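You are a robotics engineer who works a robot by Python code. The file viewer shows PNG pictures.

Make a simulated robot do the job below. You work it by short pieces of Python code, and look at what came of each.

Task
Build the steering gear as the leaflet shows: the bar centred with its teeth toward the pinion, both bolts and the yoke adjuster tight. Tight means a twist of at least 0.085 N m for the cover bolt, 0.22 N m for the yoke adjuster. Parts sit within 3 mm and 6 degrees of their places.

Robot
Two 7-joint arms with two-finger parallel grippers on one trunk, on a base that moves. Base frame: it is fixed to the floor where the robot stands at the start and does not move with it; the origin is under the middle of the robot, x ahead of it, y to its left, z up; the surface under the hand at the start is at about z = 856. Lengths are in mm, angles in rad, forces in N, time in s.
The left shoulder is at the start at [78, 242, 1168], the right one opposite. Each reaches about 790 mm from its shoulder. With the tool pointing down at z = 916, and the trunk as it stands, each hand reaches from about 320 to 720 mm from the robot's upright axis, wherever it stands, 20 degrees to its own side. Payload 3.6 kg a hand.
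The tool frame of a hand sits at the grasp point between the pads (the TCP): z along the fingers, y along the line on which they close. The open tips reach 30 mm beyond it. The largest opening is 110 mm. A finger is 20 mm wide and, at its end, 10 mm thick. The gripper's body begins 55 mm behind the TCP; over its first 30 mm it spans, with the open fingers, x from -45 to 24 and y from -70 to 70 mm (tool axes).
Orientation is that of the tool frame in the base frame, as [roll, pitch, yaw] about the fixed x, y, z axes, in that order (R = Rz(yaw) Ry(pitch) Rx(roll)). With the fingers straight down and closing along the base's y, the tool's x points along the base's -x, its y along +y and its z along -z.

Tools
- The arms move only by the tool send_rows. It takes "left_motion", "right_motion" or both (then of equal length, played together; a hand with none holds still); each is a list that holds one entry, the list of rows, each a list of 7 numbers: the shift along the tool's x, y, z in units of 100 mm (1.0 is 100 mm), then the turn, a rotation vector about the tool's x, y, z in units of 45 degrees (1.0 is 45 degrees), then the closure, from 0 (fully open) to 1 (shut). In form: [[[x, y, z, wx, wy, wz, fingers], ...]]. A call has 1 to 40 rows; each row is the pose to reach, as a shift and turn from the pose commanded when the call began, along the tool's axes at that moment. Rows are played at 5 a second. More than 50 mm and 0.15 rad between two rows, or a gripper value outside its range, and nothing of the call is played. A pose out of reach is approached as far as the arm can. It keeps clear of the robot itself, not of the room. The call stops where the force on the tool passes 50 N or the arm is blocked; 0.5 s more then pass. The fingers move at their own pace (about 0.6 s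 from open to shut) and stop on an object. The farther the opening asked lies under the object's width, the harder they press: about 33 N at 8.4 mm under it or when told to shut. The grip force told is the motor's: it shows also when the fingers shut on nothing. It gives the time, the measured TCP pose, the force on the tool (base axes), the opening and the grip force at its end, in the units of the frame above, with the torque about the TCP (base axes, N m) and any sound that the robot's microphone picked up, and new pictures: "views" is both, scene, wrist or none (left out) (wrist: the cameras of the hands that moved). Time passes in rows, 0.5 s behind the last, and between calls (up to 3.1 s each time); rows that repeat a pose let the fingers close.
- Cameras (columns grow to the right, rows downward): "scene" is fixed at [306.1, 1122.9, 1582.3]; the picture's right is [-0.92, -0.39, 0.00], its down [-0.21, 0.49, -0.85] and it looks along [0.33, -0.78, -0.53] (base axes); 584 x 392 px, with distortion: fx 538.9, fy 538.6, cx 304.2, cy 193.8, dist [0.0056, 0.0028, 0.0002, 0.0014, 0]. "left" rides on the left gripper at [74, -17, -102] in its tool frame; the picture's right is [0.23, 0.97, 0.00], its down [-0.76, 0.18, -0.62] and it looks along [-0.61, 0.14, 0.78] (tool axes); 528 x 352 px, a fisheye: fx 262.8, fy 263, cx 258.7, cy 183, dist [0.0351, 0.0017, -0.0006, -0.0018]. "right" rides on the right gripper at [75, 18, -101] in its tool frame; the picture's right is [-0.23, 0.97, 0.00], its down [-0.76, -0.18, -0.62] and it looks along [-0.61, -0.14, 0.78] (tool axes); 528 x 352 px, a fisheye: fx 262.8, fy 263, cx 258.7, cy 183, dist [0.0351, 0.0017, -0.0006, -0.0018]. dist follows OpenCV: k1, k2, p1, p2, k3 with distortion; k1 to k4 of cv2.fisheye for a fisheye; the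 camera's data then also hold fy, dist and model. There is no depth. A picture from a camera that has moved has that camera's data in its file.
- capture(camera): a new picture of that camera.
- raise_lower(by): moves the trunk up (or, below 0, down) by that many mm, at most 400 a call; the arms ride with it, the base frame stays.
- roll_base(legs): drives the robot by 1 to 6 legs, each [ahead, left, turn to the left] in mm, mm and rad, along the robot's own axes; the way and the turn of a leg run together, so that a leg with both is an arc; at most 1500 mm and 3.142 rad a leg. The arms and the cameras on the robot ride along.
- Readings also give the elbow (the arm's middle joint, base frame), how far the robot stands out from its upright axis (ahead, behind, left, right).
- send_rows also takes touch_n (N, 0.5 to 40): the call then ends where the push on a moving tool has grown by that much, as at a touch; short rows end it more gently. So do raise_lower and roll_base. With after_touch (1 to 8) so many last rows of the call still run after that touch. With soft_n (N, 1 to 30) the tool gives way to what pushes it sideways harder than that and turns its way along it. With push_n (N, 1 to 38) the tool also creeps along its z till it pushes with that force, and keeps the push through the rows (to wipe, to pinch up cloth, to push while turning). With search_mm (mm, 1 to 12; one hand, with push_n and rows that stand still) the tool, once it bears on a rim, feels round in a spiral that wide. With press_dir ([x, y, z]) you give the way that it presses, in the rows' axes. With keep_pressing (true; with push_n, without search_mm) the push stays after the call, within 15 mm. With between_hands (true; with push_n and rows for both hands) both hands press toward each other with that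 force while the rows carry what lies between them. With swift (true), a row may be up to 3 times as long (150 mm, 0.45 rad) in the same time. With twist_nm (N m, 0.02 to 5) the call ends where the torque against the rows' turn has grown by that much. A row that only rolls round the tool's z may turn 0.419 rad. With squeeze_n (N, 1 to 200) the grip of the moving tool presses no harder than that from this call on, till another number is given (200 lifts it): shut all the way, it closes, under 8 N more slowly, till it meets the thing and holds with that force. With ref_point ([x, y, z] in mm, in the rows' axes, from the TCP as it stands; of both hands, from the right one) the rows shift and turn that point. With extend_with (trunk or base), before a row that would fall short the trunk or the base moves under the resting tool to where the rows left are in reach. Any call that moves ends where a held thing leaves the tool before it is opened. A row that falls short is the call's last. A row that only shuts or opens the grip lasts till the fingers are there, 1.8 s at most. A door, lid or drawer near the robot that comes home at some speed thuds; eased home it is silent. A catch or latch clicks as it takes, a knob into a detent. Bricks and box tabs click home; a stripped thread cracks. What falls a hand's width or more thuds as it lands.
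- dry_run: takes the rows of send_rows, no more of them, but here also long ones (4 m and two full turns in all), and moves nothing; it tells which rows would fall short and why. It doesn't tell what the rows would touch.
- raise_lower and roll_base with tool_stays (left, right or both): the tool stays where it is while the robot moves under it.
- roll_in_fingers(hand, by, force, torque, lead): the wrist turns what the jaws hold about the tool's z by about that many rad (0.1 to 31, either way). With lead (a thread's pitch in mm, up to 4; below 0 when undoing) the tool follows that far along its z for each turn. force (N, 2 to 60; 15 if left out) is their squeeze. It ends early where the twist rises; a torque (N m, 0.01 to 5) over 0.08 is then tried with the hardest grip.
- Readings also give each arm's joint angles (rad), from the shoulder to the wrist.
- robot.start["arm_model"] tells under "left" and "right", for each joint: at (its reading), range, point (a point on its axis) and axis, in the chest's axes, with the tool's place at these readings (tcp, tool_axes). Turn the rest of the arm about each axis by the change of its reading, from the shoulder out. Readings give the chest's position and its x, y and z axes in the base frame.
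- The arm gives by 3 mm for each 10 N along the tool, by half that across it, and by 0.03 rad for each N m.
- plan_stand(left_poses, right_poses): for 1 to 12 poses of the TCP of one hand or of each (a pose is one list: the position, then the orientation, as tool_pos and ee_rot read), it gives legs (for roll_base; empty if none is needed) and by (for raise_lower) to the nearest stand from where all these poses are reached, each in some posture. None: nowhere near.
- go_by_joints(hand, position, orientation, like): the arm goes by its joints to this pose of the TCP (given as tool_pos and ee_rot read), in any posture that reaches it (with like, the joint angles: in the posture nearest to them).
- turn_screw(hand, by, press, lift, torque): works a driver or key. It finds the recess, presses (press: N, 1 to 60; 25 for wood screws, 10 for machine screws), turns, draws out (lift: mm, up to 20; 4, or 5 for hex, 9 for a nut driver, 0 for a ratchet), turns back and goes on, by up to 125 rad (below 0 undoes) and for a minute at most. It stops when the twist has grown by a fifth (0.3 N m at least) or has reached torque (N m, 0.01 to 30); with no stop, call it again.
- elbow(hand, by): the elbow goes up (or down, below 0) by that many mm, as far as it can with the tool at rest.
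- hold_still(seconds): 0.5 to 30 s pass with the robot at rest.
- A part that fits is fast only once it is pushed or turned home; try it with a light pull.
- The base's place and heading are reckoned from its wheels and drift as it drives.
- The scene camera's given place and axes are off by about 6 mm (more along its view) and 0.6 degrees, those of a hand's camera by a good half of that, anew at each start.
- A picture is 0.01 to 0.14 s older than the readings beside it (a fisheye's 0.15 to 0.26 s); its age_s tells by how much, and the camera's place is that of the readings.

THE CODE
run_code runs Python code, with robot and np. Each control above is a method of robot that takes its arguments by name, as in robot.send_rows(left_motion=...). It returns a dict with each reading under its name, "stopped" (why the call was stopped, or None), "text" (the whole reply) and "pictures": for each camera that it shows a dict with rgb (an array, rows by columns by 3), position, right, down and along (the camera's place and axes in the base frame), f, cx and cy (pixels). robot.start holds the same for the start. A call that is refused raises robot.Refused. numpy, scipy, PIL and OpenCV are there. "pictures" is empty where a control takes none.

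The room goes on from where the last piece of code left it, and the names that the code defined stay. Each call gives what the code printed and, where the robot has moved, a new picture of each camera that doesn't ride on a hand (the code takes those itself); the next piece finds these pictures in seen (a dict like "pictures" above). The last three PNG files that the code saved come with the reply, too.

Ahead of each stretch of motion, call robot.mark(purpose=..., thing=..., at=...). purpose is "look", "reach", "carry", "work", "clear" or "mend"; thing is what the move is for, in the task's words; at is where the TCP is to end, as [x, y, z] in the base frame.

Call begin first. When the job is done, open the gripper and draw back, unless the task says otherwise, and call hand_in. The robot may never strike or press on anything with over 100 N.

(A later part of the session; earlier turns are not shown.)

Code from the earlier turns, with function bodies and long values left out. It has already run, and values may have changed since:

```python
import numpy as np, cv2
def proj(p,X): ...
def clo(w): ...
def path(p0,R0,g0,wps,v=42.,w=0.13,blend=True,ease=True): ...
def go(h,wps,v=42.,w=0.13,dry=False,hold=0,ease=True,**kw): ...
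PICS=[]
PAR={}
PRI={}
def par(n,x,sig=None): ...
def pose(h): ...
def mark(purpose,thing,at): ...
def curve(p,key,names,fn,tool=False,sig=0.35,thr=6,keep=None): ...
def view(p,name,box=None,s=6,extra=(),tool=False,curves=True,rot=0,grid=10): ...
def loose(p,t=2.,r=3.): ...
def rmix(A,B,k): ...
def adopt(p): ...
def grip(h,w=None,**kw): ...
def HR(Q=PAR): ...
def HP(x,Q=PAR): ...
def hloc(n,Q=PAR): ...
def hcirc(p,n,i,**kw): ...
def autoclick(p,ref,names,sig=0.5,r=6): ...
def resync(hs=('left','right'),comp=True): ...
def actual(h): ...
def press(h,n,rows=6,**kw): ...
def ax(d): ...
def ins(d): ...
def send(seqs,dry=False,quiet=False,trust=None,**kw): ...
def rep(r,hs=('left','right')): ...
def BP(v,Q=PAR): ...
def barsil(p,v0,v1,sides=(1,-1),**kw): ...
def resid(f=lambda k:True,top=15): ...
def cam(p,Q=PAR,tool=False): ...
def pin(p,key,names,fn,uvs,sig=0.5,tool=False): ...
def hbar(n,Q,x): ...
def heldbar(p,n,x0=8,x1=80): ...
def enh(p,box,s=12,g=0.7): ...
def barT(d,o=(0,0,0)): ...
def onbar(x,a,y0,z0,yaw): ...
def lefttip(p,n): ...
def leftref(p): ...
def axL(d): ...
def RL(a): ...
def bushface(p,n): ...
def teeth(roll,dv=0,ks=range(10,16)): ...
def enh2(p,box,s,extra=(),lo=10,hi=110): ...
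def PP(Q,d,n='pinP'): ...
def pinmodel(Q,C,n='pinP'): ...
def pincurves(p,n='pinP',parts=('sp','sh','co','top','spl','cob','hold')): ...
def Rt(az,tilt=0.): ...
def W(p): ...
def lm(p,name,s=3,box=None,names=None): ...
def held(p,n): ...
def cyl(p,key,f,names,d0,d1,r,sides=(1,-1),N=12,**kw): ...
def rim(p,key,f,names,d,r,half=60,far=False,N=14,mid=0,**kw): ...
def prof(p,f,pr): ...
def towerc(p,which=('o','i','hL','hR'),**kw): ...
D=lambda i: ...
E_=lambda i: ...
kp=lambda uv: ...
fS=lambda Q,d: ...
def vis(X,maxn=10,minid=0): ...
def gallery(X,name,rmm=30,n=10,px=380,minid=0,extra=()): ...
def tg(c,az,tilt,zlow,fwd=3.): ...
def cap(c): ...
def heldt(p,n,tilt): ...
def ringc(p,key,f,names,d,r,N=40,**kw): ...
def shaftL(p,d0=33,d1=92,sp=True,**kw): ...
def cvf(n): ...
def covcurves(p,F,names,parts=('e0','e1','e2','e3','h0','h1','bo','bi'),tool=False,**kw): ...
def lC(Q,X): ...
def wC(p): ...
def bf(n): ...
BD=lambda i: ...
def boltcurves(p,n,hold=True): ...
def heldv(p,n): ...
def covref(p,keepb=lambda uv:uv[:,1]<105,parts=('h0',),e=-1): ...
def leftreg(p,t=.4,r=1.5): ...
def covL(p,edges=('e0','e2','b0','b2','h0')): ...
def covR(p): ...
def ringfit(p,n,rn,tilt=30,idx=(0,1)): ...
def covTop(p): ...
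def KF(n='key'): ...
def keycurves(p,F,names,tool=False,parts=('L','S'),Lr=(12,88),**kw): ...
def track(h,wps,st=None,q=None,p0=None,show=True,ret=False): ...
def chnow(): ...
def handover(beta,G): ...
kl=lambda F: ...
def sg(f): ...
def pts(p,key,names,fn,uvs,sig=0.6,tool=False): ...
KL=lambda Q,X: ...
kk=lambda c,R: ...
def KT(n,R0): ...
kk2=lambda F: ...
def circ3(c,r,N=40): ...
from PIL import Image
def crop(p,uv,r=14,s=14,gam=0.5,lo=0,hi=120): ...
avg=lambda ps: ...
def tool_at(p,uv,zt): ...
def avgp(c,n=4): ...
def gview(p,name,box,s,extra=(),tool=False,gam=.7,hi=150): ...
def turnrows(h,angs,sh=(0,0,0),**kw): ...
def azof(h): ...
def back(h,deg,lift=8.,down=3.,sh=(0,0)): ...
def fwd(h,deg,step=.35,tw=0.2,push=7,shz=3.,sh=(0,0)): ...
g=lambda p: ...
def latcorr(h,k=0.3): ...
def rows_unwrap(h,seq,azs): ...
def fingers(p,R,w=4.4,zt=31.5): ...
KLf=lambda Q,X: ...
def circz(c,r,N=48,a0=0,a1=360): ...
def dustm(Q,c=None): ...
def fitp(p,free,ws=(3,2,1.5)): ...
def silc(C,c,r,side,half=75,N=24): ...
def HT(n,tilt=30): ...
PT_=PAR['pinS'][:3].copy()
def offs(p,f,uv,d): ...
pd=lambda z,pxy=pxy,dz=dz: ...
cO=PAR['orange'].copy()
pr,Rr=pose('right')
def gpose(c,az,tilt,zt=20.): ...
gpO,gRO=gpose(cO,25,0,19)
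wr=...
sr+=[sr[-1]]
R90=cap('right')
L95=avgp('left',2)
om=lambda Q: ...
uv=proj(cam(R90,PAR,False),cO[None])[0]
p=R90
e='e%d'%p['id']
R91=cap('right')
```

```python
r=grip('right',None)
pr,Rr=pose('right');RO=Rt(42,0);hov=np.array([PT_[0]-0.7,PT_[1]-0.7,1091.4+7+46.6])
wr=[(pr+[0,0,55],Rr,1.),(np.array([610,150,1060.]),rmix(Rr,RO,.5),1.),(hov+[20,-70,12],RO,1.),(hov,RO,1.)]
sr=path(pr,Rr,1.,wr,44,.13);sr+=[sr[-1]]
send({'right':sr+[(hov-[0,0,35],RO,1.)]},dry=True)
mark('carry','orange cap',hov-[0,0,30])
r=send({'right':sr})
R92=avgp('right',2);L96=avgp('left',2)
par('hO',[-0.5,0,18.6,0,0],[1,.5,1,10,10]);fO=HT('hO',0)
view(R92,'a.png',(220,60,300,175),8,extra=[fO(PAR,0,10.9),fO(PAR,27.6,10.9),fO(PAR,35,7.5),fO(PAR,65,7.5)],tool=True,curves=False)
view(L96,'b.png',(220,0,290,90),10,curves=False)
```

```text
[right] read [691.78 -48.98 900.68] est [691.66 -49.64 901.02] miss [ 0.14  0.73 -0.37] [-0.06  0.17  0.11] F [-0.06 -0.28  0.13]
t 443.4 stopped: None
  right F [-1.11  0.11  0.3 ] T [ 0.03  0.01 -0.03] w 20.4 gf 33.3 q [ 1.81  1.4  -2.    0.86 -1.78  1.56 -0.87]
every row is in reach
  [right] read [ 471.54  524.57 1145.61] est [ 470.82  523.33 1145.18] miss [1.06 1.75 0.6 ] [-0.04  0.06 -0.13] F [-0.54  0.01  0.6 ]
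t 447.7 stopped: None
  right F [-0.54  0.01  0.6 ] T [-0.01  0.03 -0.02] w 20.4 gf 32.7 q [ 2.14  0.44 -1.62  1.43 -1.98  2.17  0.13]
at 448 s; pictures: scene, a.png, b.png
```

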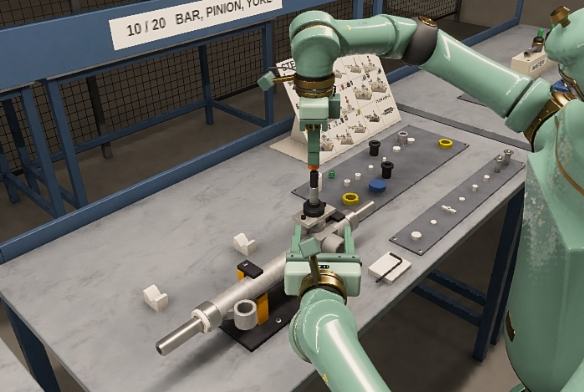

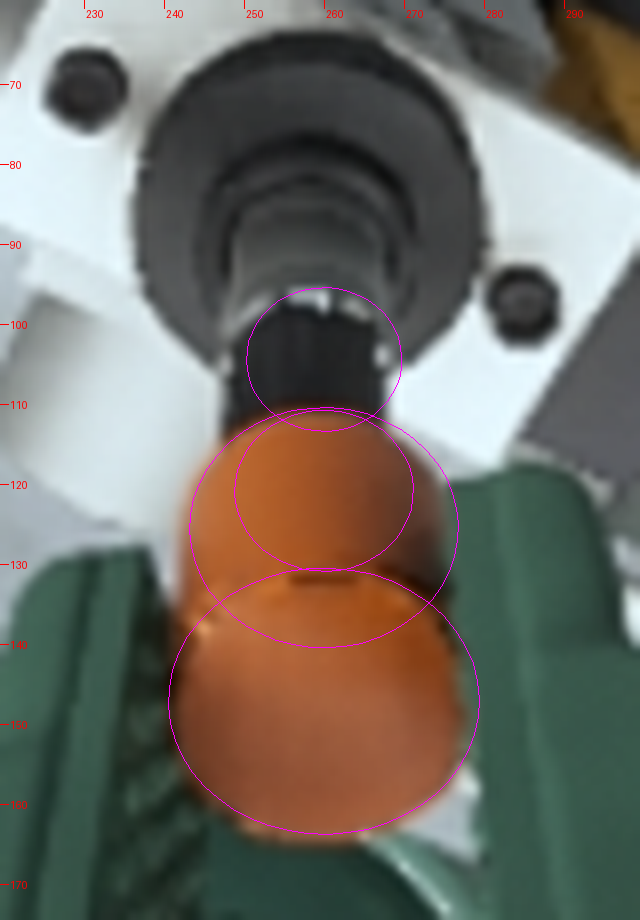

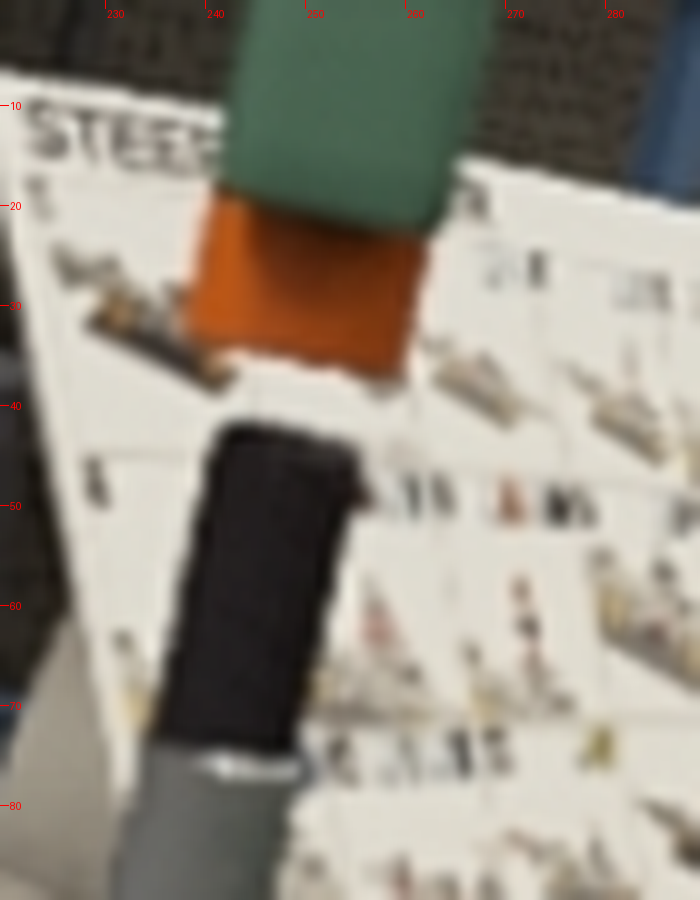

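```python
def edgecols(p,rows,c0,c1,dark=True,ch=None):
    G=p['rgb'].astype(float);G=G.mean(2) if ch is None else G@np.array(ch,float);out=[]
    for y in rows:
        v=G[y,c0:c1];d=np.abs(np.diff(v));k=d.argmax();k=min(max(k,1),len(d)-2);w=d[k-1:k+2];out.append(c0+k+.5+(w[2]-w[0])/w.sum())
    return np.array(out)
rs=np.arange(50,70);Lp=edgecols(L96,rs,231,243);Rp=edgecols(L96,rs,246,258)
pp=np.polyfit(rs,(Lp+Rp)/2,1);print(Lp.round(1),Rp.round(1),pp)
rs2=np.arange(25,32);Lc=edgecols(L96,rs2,235,243,ch=(1,0,-1));Rc=edgecols(L96,rs2,257,266,ch=(1,0,-1));print(Lc.round(1),Rc.round(1))
print('cap centre',((Lc+Rc)/2).mean(),'pinion axis there',np.polyval(pp,rs2).mean())
# model axis slope for reference
C=cam(L96,PAR,False);ax=proj(C,np.array([[PT_[0],PT_[1],z] for z in(1066,1086,1106)]));print(ax)
rs=np.arange(106,112);a=edgecols(R92,rs,243,252);b=edgecols(R92,rs,264,272);print(a.round(1),b.round(1),((a+b)/2).mean())
rs=np.arange(118,126);print(edgecols(R92,rs,238,247,ch=(1,0,-1)).round(1),[proj(cam(R92,PAR,True),fO(PAR,27.6,10.5))[:,0].min()])
```

```text
[239.3 238.8 238.6 238.6 238.5 238.4 237.7 237.5 237.4 237.3 237.2 237.2 236.6 236.4 236.4 235.9 235.9 235.8 235.6 235.3] [255.7 254.5 254.3 254.3 253.8 253.6 253.3 253.2 253.1 253.1 252.6 252.3 252.2 252.2 252.1 251.6 251.4 250.8 250.7 250.7] [ -0.21 257.7 ]
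[239.5 239.5 238.6 238.5 238.5 237.7 237.6] [261.8 262.3 261.6 261.5 261.4 260.7 260.6]
cap centre 249.98324163755018 pinion axis there 251.72225936876478
[[242.18  68.94]
 [246.27  49.75]
 [250.62  30.02]]
[248.4 247.4 247.5 247.5 247.5 247.3] [268.5 267.8 267.8 267.8 267.8 267.8] 257.75950175424873
[244.6 244.5 243.6 243.5 243.4 242.6 242.6 242.5] [np.float64(243.8329476479227)]
at 448 s; pictures: none, as the robot has not moved
```

```python
pr,Rr=pose('right');p1=pr+Rr@[-1.7,-1.3,0];zO=pr[2]
po=lambda d,p1=p1:p1-[0,0,d]
r=send({'right':[(po(1),RO,1.),(po(3),RO,1.)]+[(po(d),RO,1.) for d in np.arange(6,37,3.)]},touch_n=8)
R93=avgp('right',2);L97=avgp('left',2)
view(R93,'a.png',(220,60,300,175),6,extra=[fO(PAR,0,10.9),fO(PAR,27.6,10.9)],tool=True,curves=False)
view(L97,'b.png',(220,0,290,90),8,curves=False)
```

```text
[right] read [ 467.9  523.5 1110.9] est [ 468.68  523.17 1110.9 ] miss [-0.78  0.34  1.72] [-0.28 -0.01 -0.19] F [0.73 0.06 2.8 ]
t 451.1 stopped: stopped in row 13 (right hand): the force on the tool changed by as much as was asked; the commanded pose now lies on the row's line, as far along as the tool got
  right F [0.73 0.06 2.8 ] T [-0.1  -0.12  0.01] w 20.4 gf 32.6 q [ 2.08  0.47 -1.62  1.49 -2.    2.11  0.2 ]
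  > heard: snap
at 451 s; pictures: scene, a.png, b.png
```

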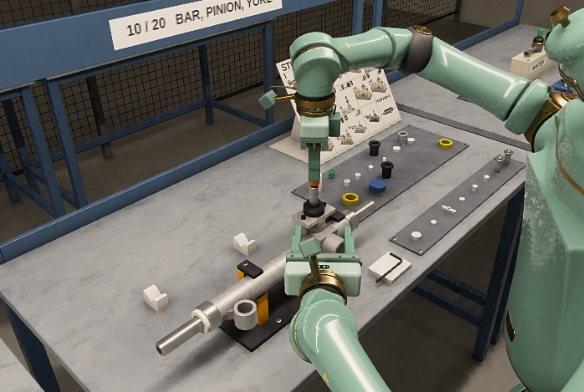

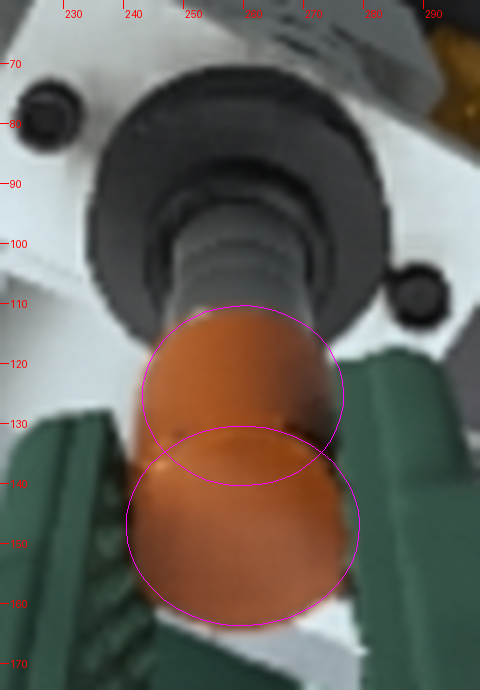

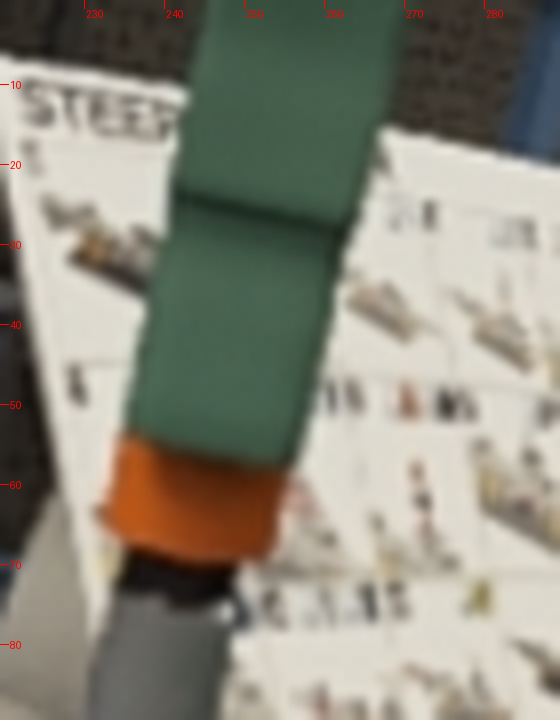

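```python
gallery(PAR['yoke']-[0,0,14],'a.png',28,15)
gallery(PAR['blue']-[0,0,10],'b.png',32,15)
gallery(PAR['spring']-[0,0,9],'c.png',18,10)
print(PAR['blue'],PAR['rblue'],PAR['spring'])
```

```text
[564.07 177.6  874.97] [20.73] [691.96 208.61 873.29]
at 451 s; pictures: a.png, b.png, c.png
```

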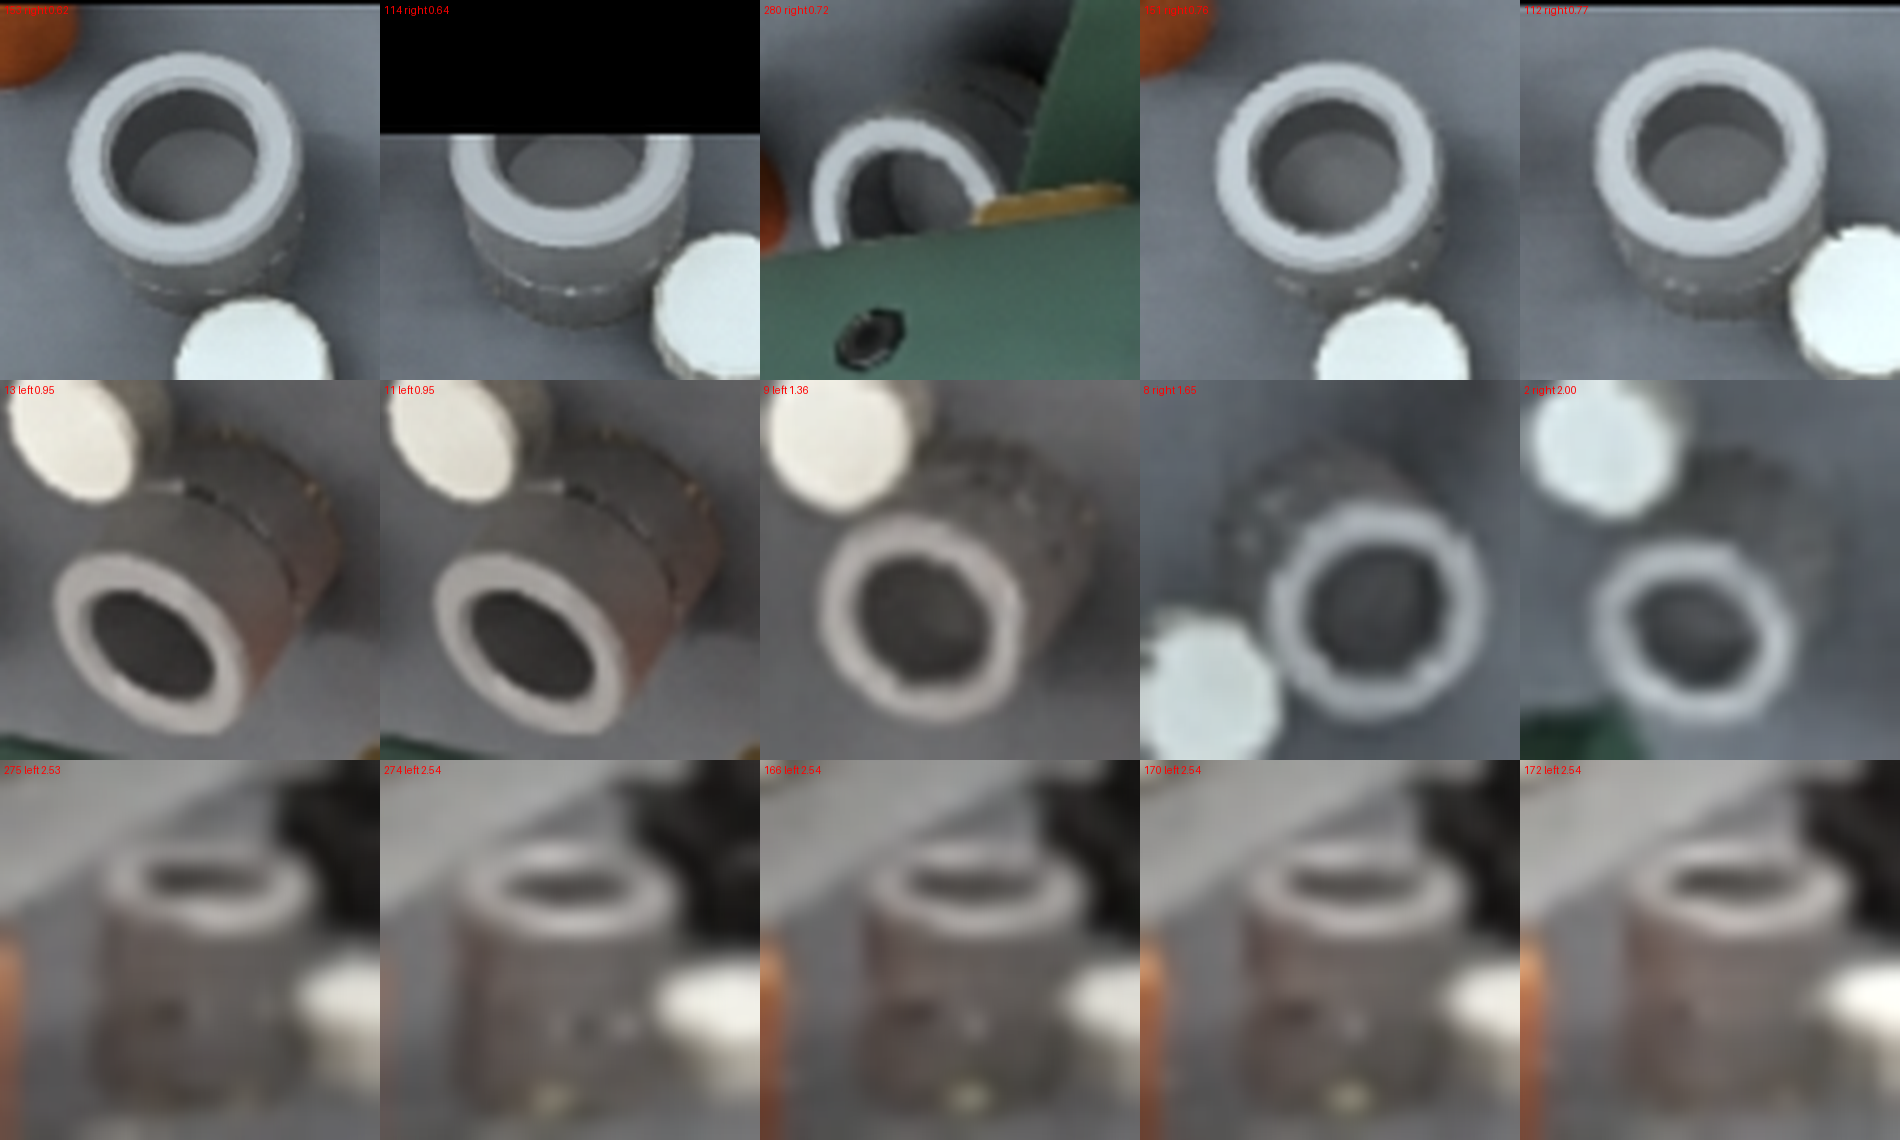

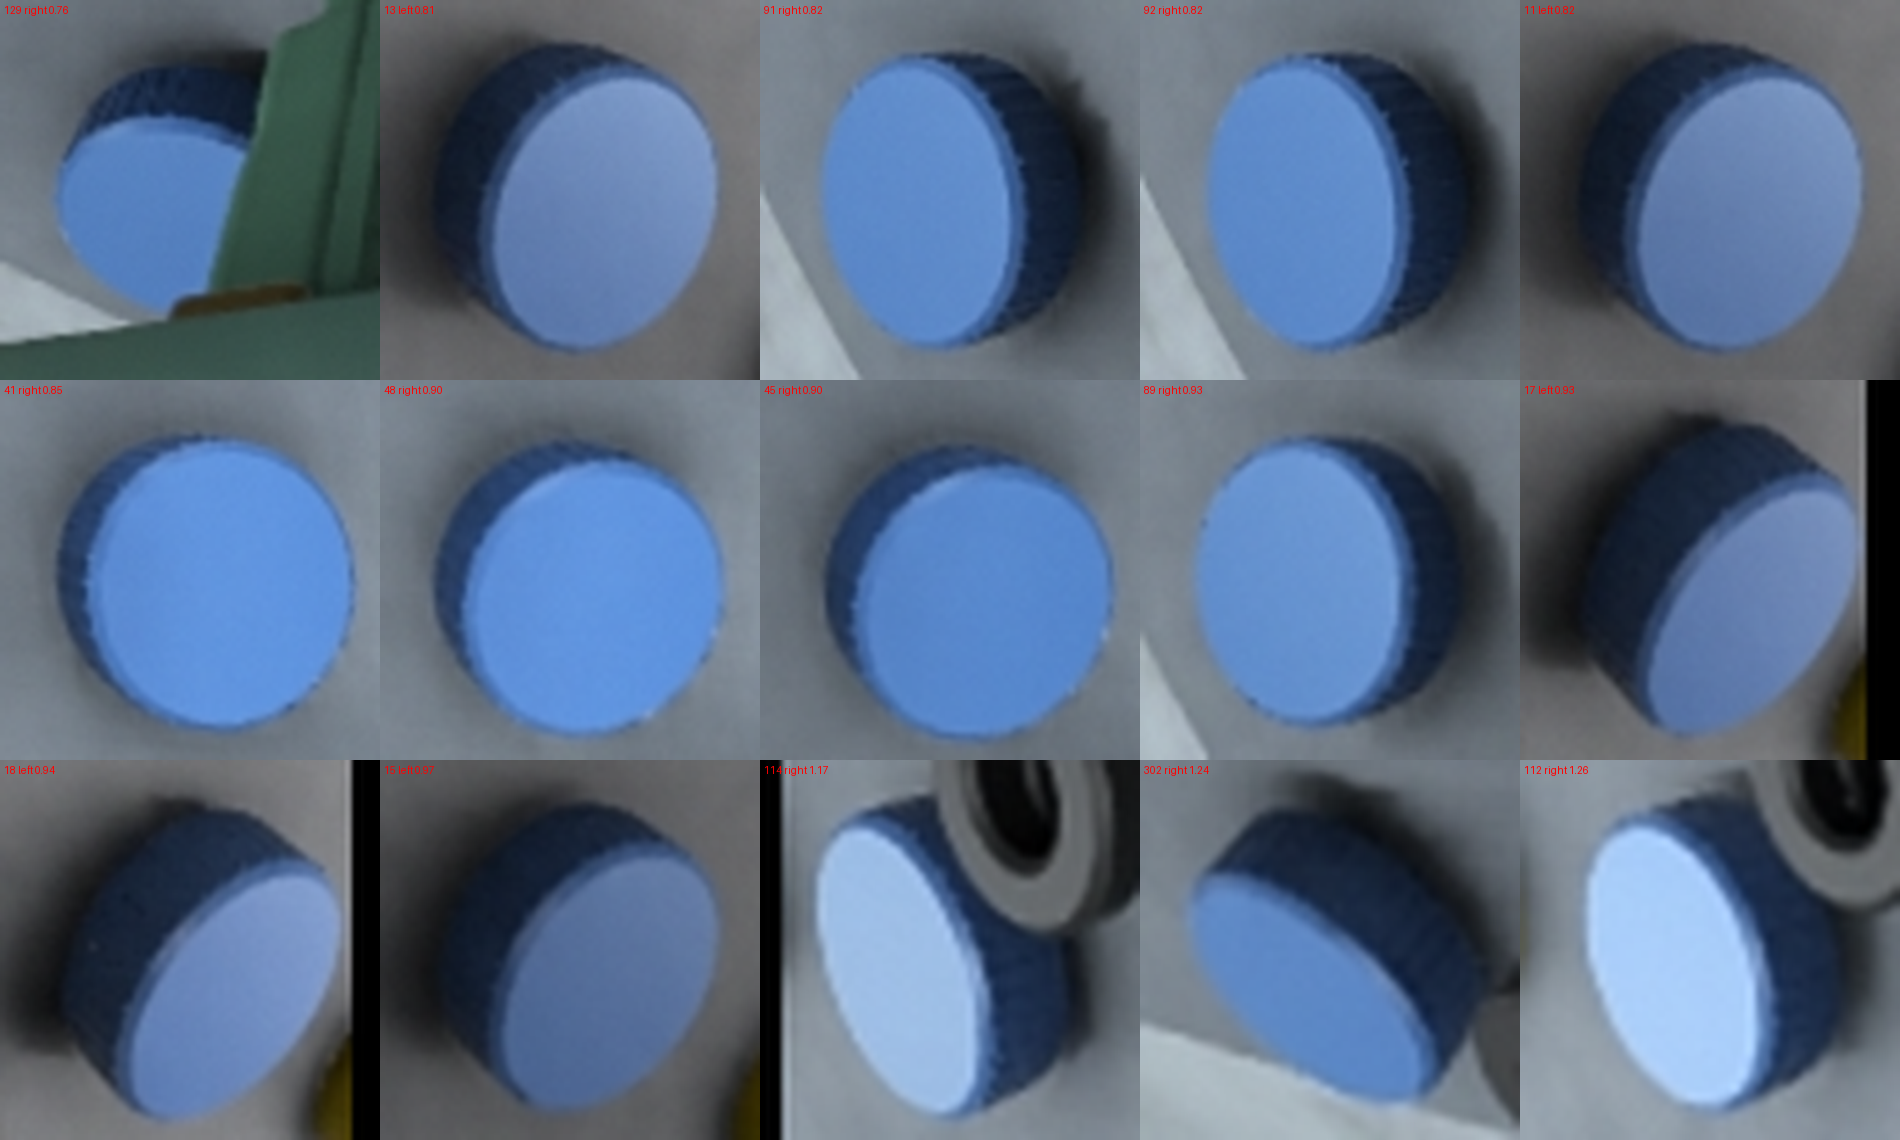

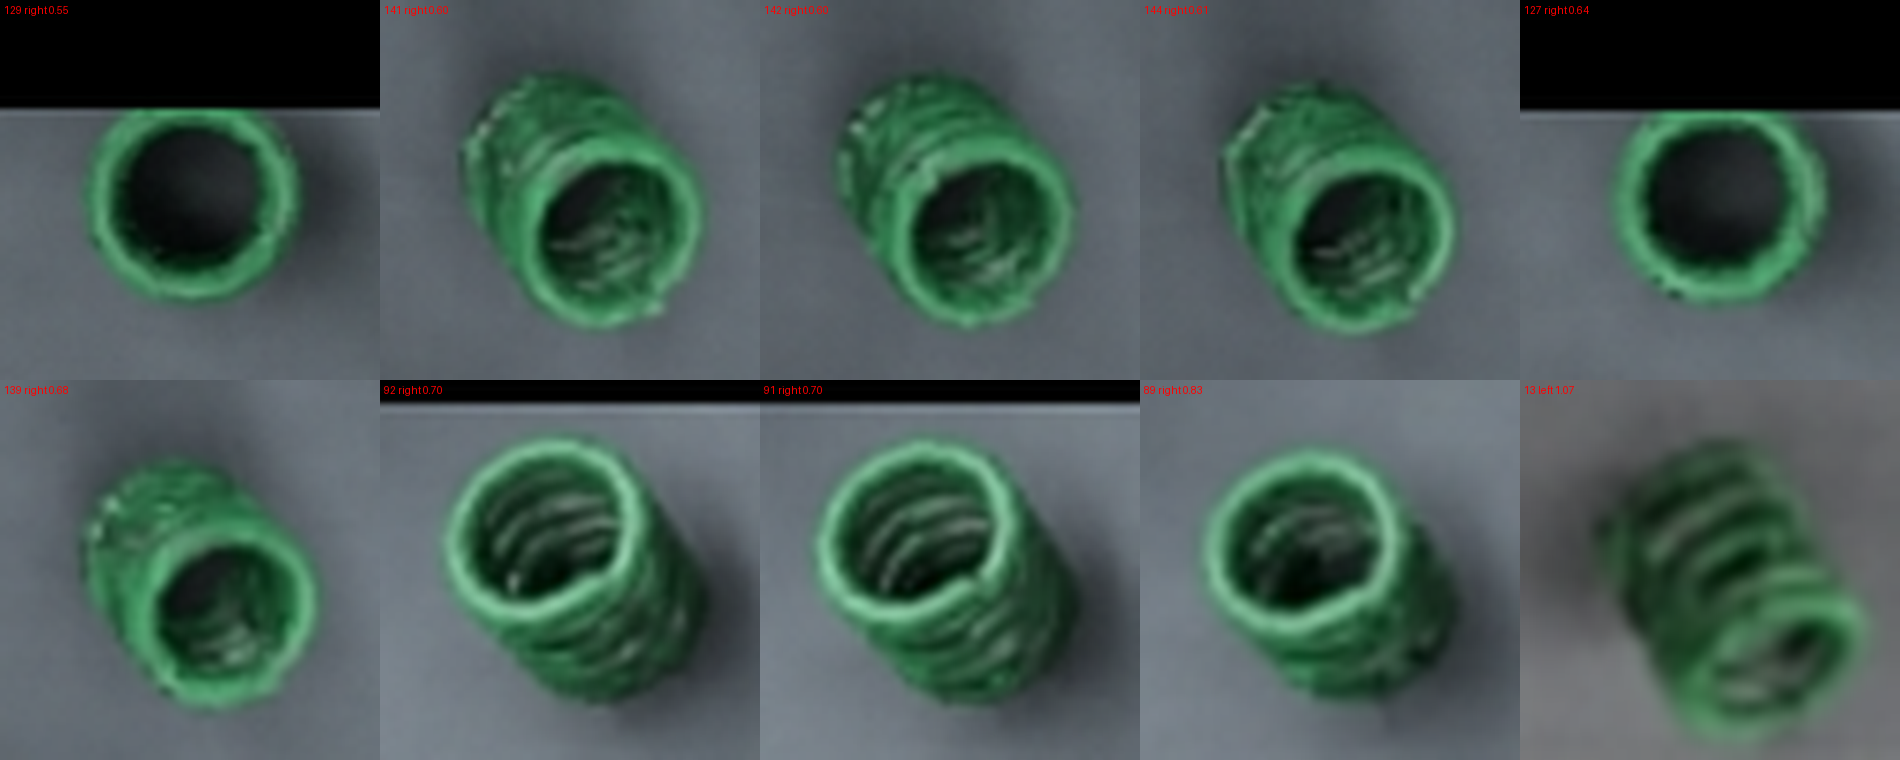

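```python
X=np.array([815,0,950.]);out=[]
for p in PICS:
    if p.get('cam') not in('left','right'): continue
    C=cam(p,PAR,False);uv=proj(C,np.array([X,X+[0,150,0],X-[0,150,0]]));d=np.linalg.norm(X-C[0])
    if 20<uv[0,0]<500 and 10<uv[0,1]<230: out.append((round(d),p['id'],p['cam'],uv[0].round()))
out.sort(key=lambda t:t[0]);print(out[:12])
import os;print([f for f in os.listdir('.') if f.endswith('.png')])
```

```text
Traceback (most recent call last):
  File "code245", line 4, in <module>
    C=cam(p,PAR,False);uv=proj(C,np.array([X,X+[0,150,0],X-[0,150,0]]));d=np.linalg.norm(X-C[0])
                                                                                           ~^^^
KeyError: 0
at 451 s; pictures: none, as the robot has not moved
```

```python
out=[]
for p in PICS:
    if p.get('cam') not in('left','right'): continue
    C=cam(p,PAR,False);uv=proj(C,np.array([X,X+[0,150,0],X-[0,150,0]]));d=np.linalg.norm(X-C['position'])
    if 20<uv[0,0]<500 and 10<uv[0,1]<230: out.append((round(d),p['id'],p['cam'],uv[0].round()))
out.sort(key=lambda t:t[0]);print(out[:12])
import os;print([f for f in os.listdir('.') if f.endswith('.png')])
for nm,o in zip('ab',out[:2]): view(PICS[o[1]],nm+'.png',None,3,curves=False)
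```

```text
[(201, 6, 'right', array([185., 157.])), (215, 5, 'right', array([440., 134.])), (221, 3, 'right', array([176.,  13.])), (408, 8, 'right', array([457.,  33.])), (454, 73, 'right', array([414., 217.])), (536, 2, 'right', array([217., 220.])), (550, 70, 'right', array([490., 204.])), (594, 165, 'left', array([97., 12.])), (594, 278, 'left', array([95., 10.])), (647, 275, 'left', array([93., 42.])), (648, 274, 'left', array([94., 42.])), (649, 166, 'left', array([94., 42.]))]
['L.png', 'a.png', 'R.png', 'c.png', 'scene.png', 'd.png', 'left.png', 'b.png', 'right.png']
at 451 s; pictures: a.png, b.png
```

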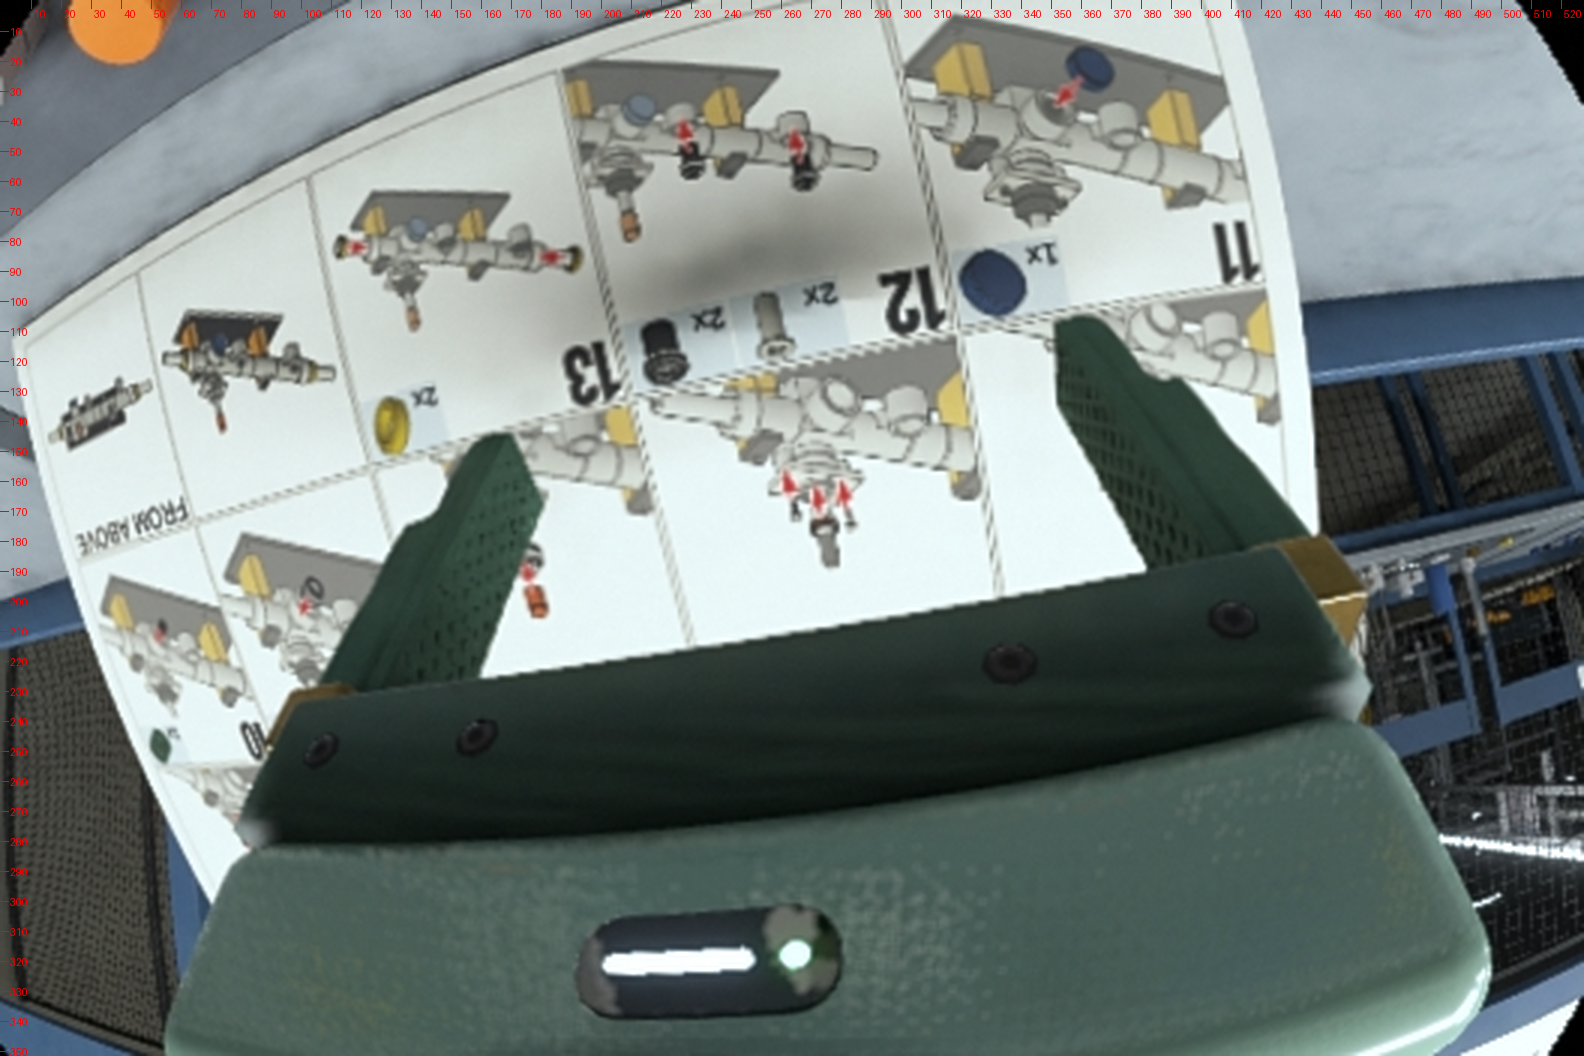

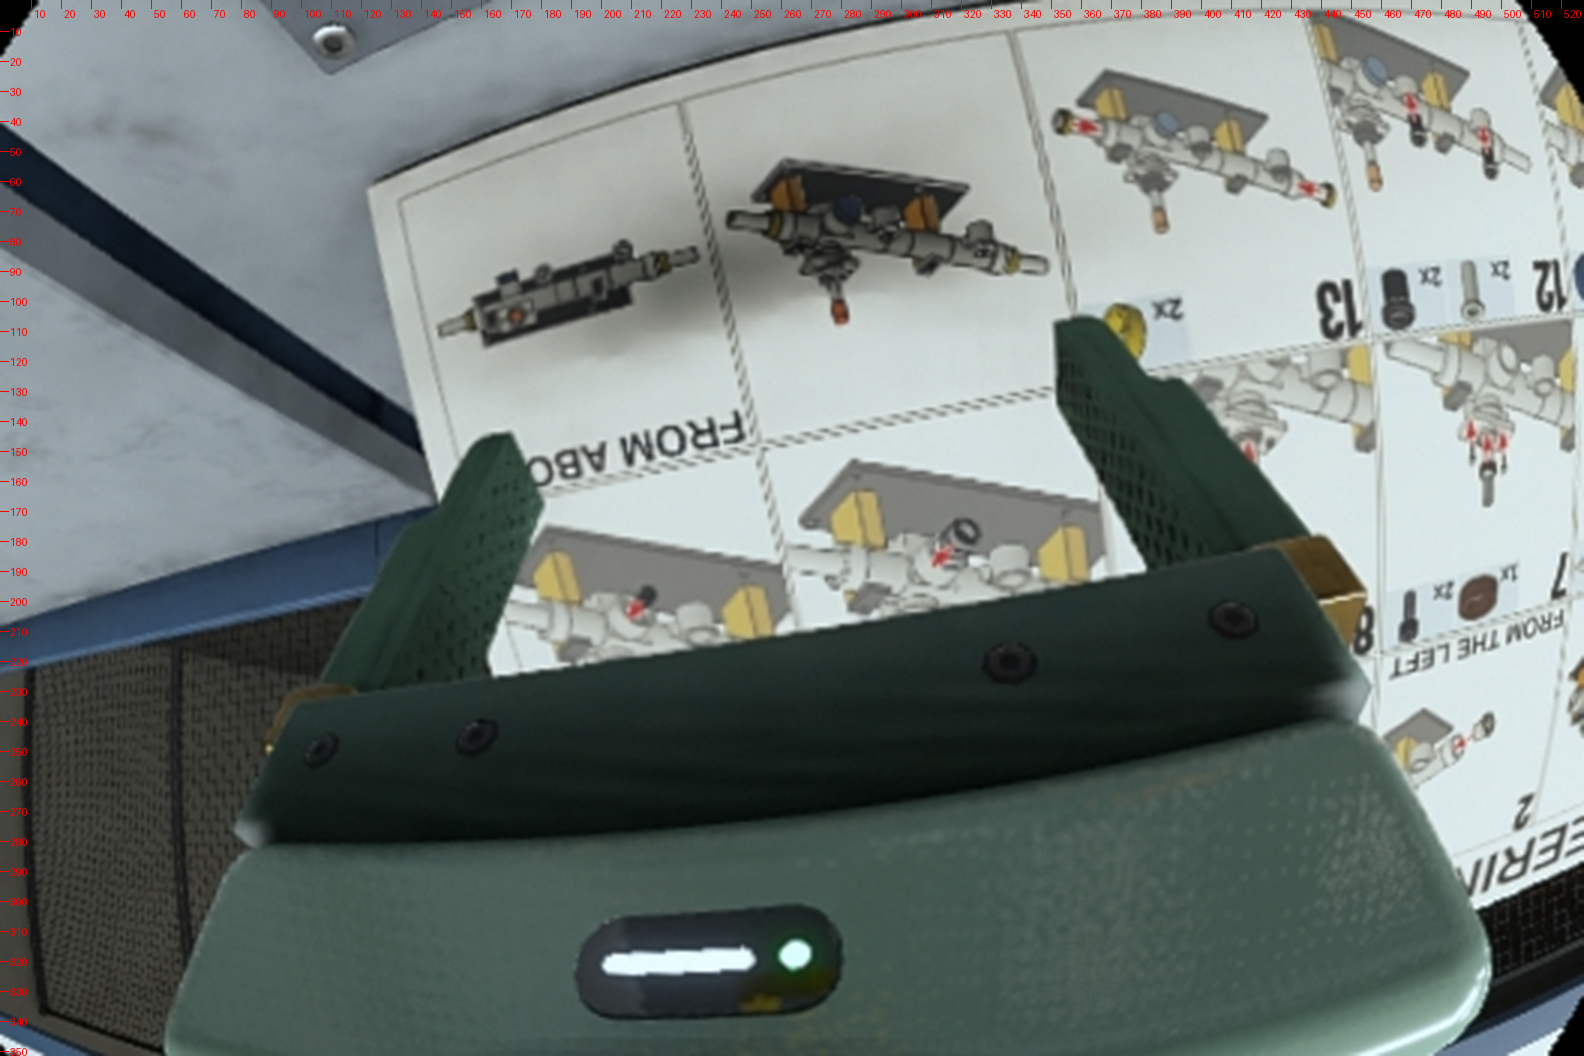

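```python
def zoomr(p,box,s):
    a=p['rgb'][box[1]:box[3],box[0]:box[2]][::-1,::-1]
    return cv2.resize(a,None,fx=s,fy=s,interpolation=cv2.INTER_CUBIC)
Image.fromarray(np.hstack([zoomr(PICS[5],(290,160,340,210),12),zoomr(PICS[5],(185,180,235,230),12),zoomr(PICS[6],(325,5,375,55),12)])).save('a.png')
Image.fromarray(np.hstack([zoomr(PICS[6],(190,15,300,85),9),zoomr(PICS[6],(200,75,310,145),9)])).save('b.png')
view(PICS[3],'c.png',None,3,curves=False)
```

```text
at 451 s; pictures: a.png, b.png, c.png
```

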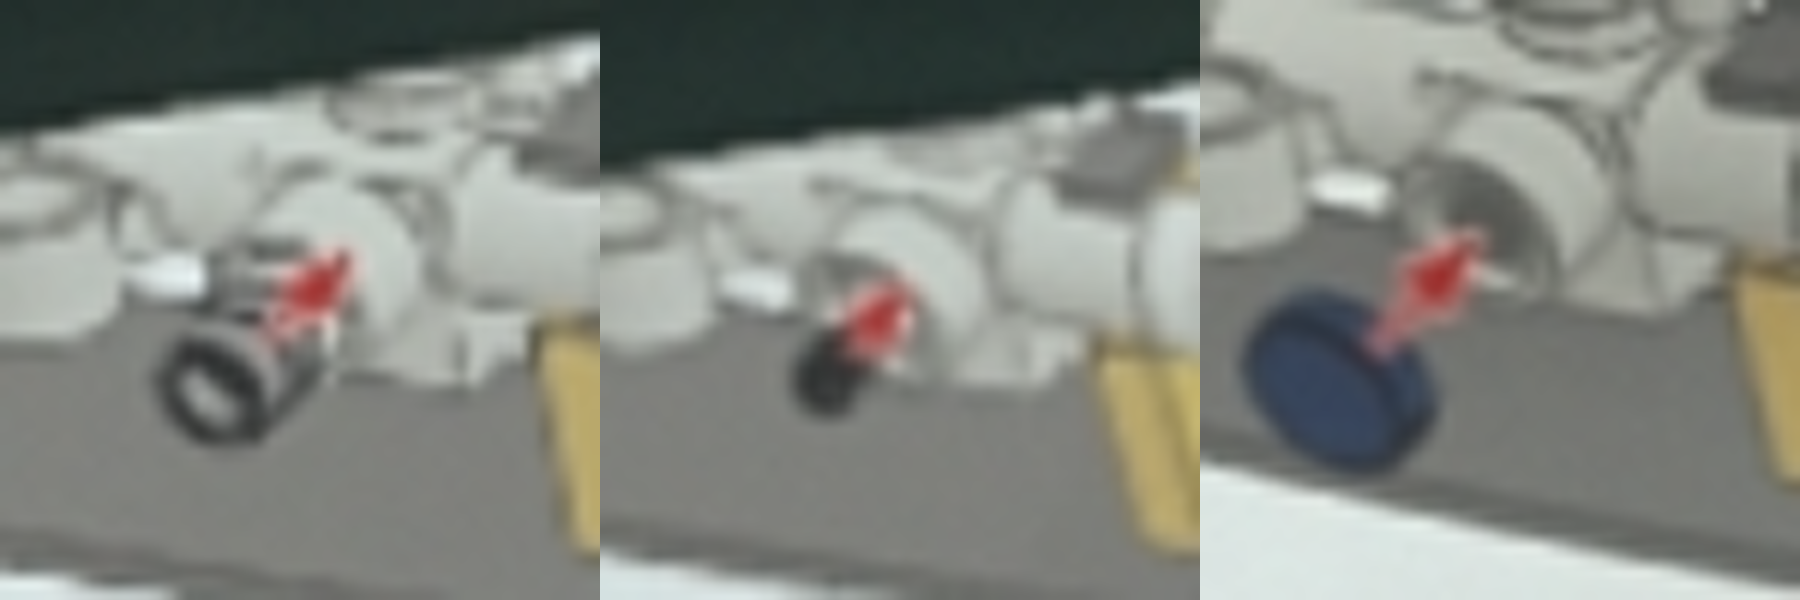

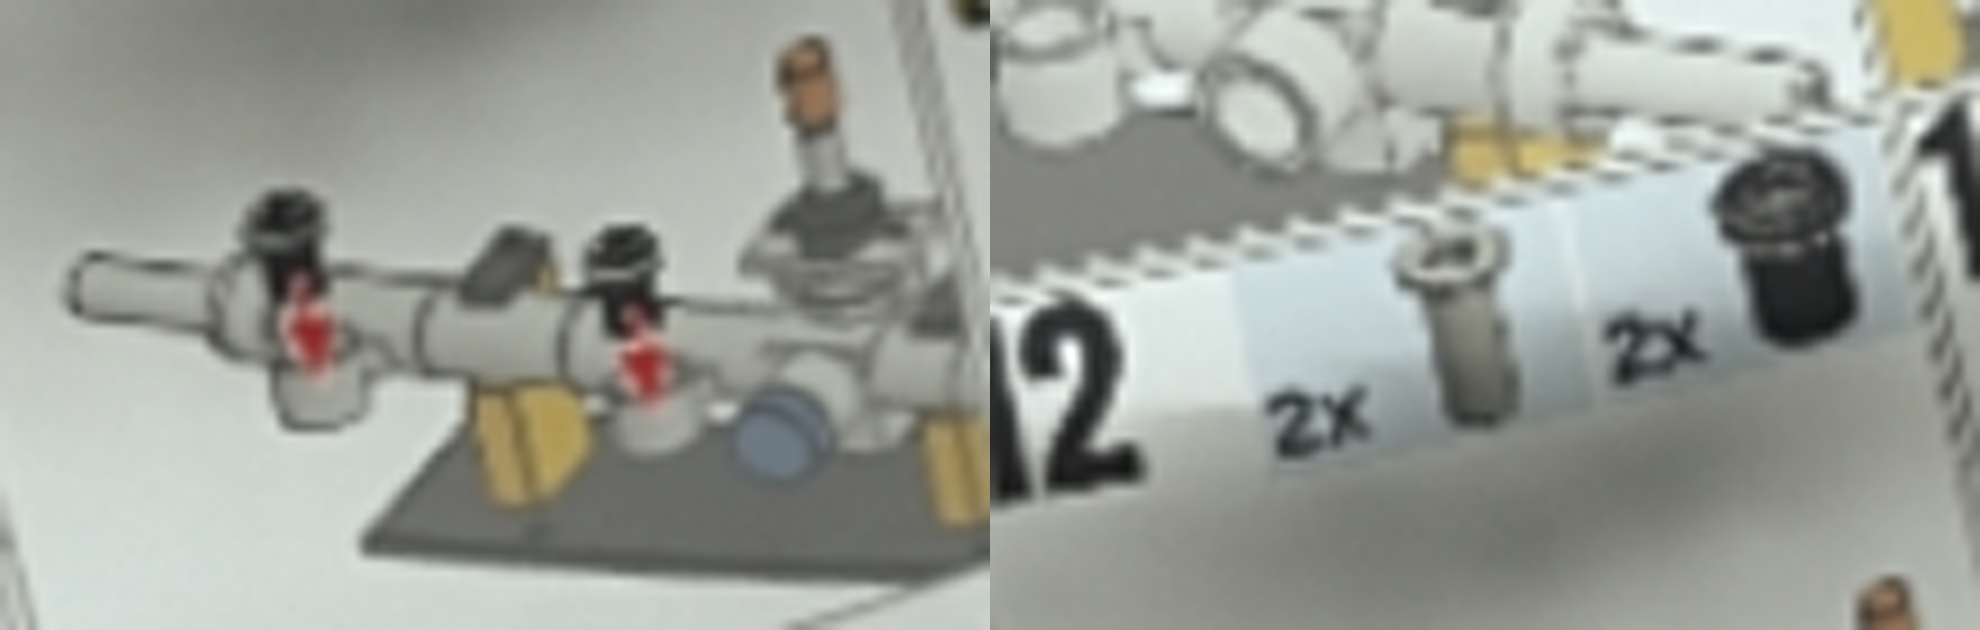

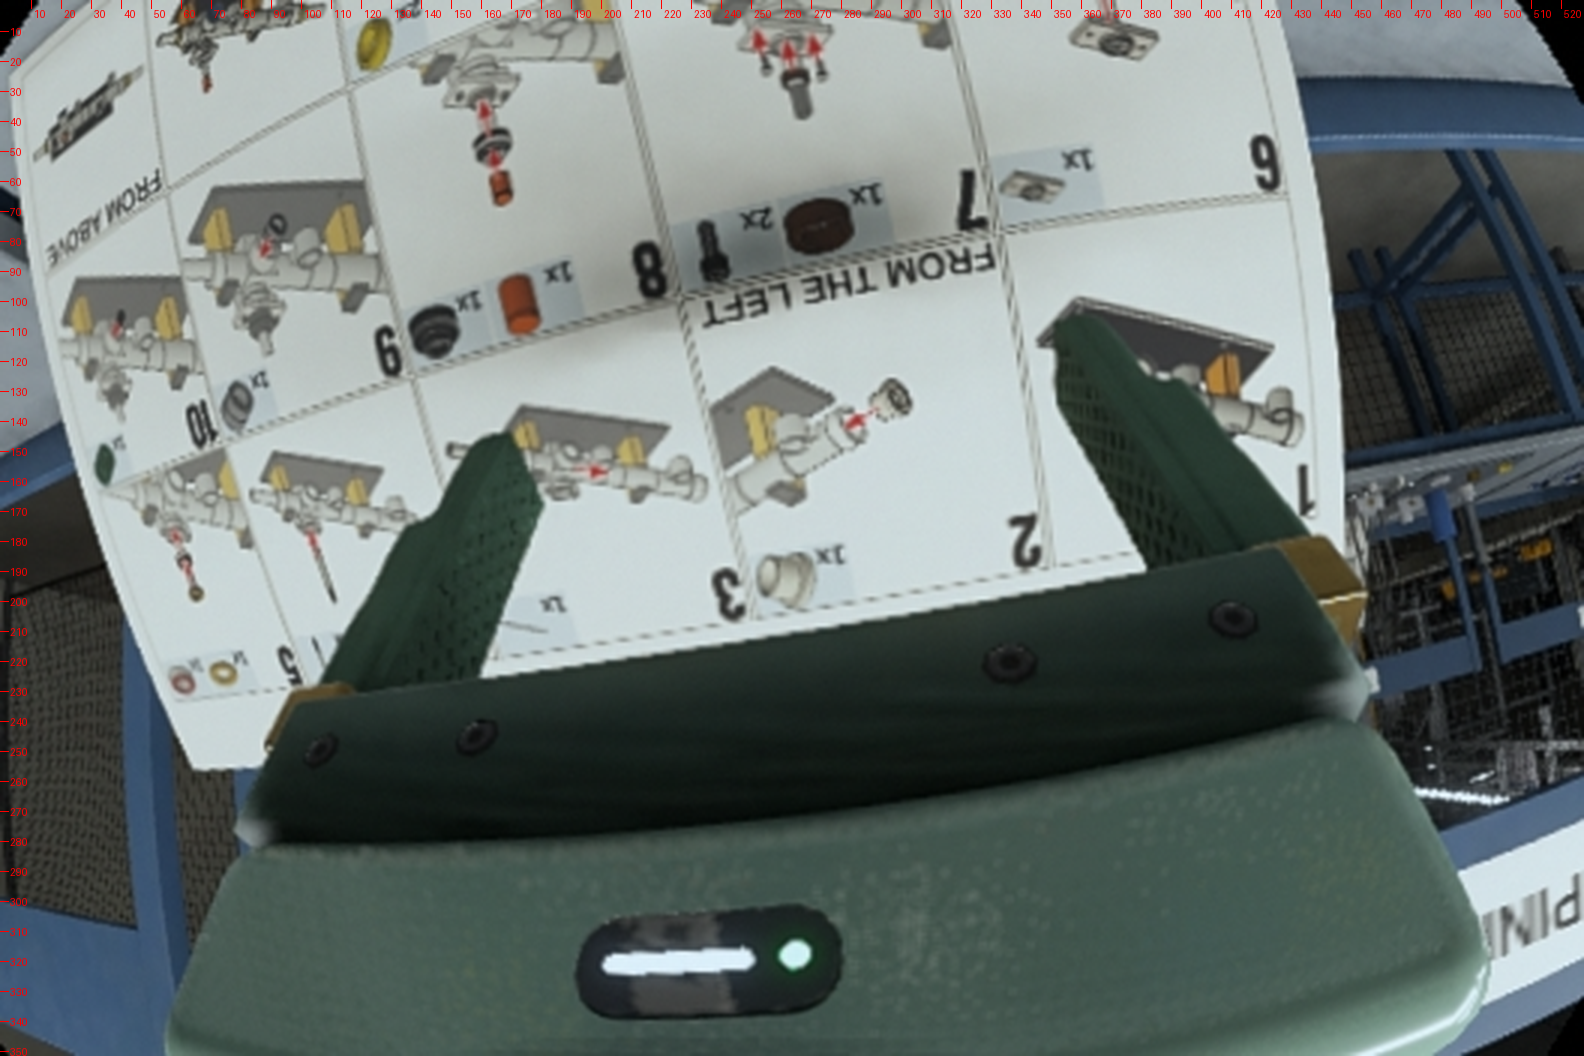

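```python
par('spT',PAR['spring']+[0,0,1],[4,4,5]);par('spD',[8.5,6.5],[2,2])
sm=lambda Q:[circz(Q['spT'],Q['spD'][0]),circz(Q['spT'],Q['spD'][1]),circz(np.r_[Q['spT'][:2],854.5],Q['spD'][0])]
def tilev(items,name,px=420):
    ims=[]
    for p,X,rmm,ex in items:
        C=cam(p,PAR,False);uv=proj(C,np.array(X,float)[None])[0];d=np.linalg.norm(X-C['position']);r=max(6,int(rmm*263/d))
        s=max(1,int(px/2/r));x0,y0=int(uv[0]-r),int(uv[1]-r)
        pad=cv2.copyMakeBorder(p['rgb'],100,100,100,100,cv2.BORDER_CONSTANT)
        a=cv2.resize(pad[y0+100:y0+100+2*r,x0+100:x0+100+2*r],(px,px),interpolation=cv2.INTER_CUBIC);k=px/(2*r)
        a=(np.clip(a/230.,0,1)**.75*255).astype(np.uint8).copy()
        for c in ex:
            q=(proj(C,c)-[x0,y0]+.5)*k;cv2.polylines(a,[np.round(q*16).astype(np.int32)],False,(255,0,255),1,cv2.LINE_AA,4)
        cv2.putText(a,str(p['id']),(3,14),0,.5,(255,0,0));ims.append(a)
    n=4
    while len(ims)%n and len(ims)>n: ims.append(ims[0]*0)
    Image.fromarray(np.vstack([np.hstack(ims[k:k+n]) for k in range(0,len(ims),n)])).save(name)
tilev([(PICS[i_],PAR['spT']-[0,0,10],20,sm(PAR)) for i_ in(129,141,142,139,91,92,89,13)],'a.png')
par('yoT',PAR['yoke'],[3,3,3]);par('yoD',[14.77,9.47,17.,9.2],[1,1,5,1])
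ym=lambda Q:[circz(Q['yoT'],Q['yoD'][0]),circz(Q['yoT'],Q['yoD'][1]),circz(Q['yoT']-[0,0,Q['yoD'][2]],Q['yoD'][3]),circz(np.r_[Q['yoT'][:2],854.5],Q['yoD'][0])]
tilev([(PICS[i_],PAR['yoT']-[0,0,12],26,ym(PAR)) for i_ in(153,151,112,280,114,13,275,166)],'b.png')
```

```text
at 451 s; pictures: a.png, b.png
```

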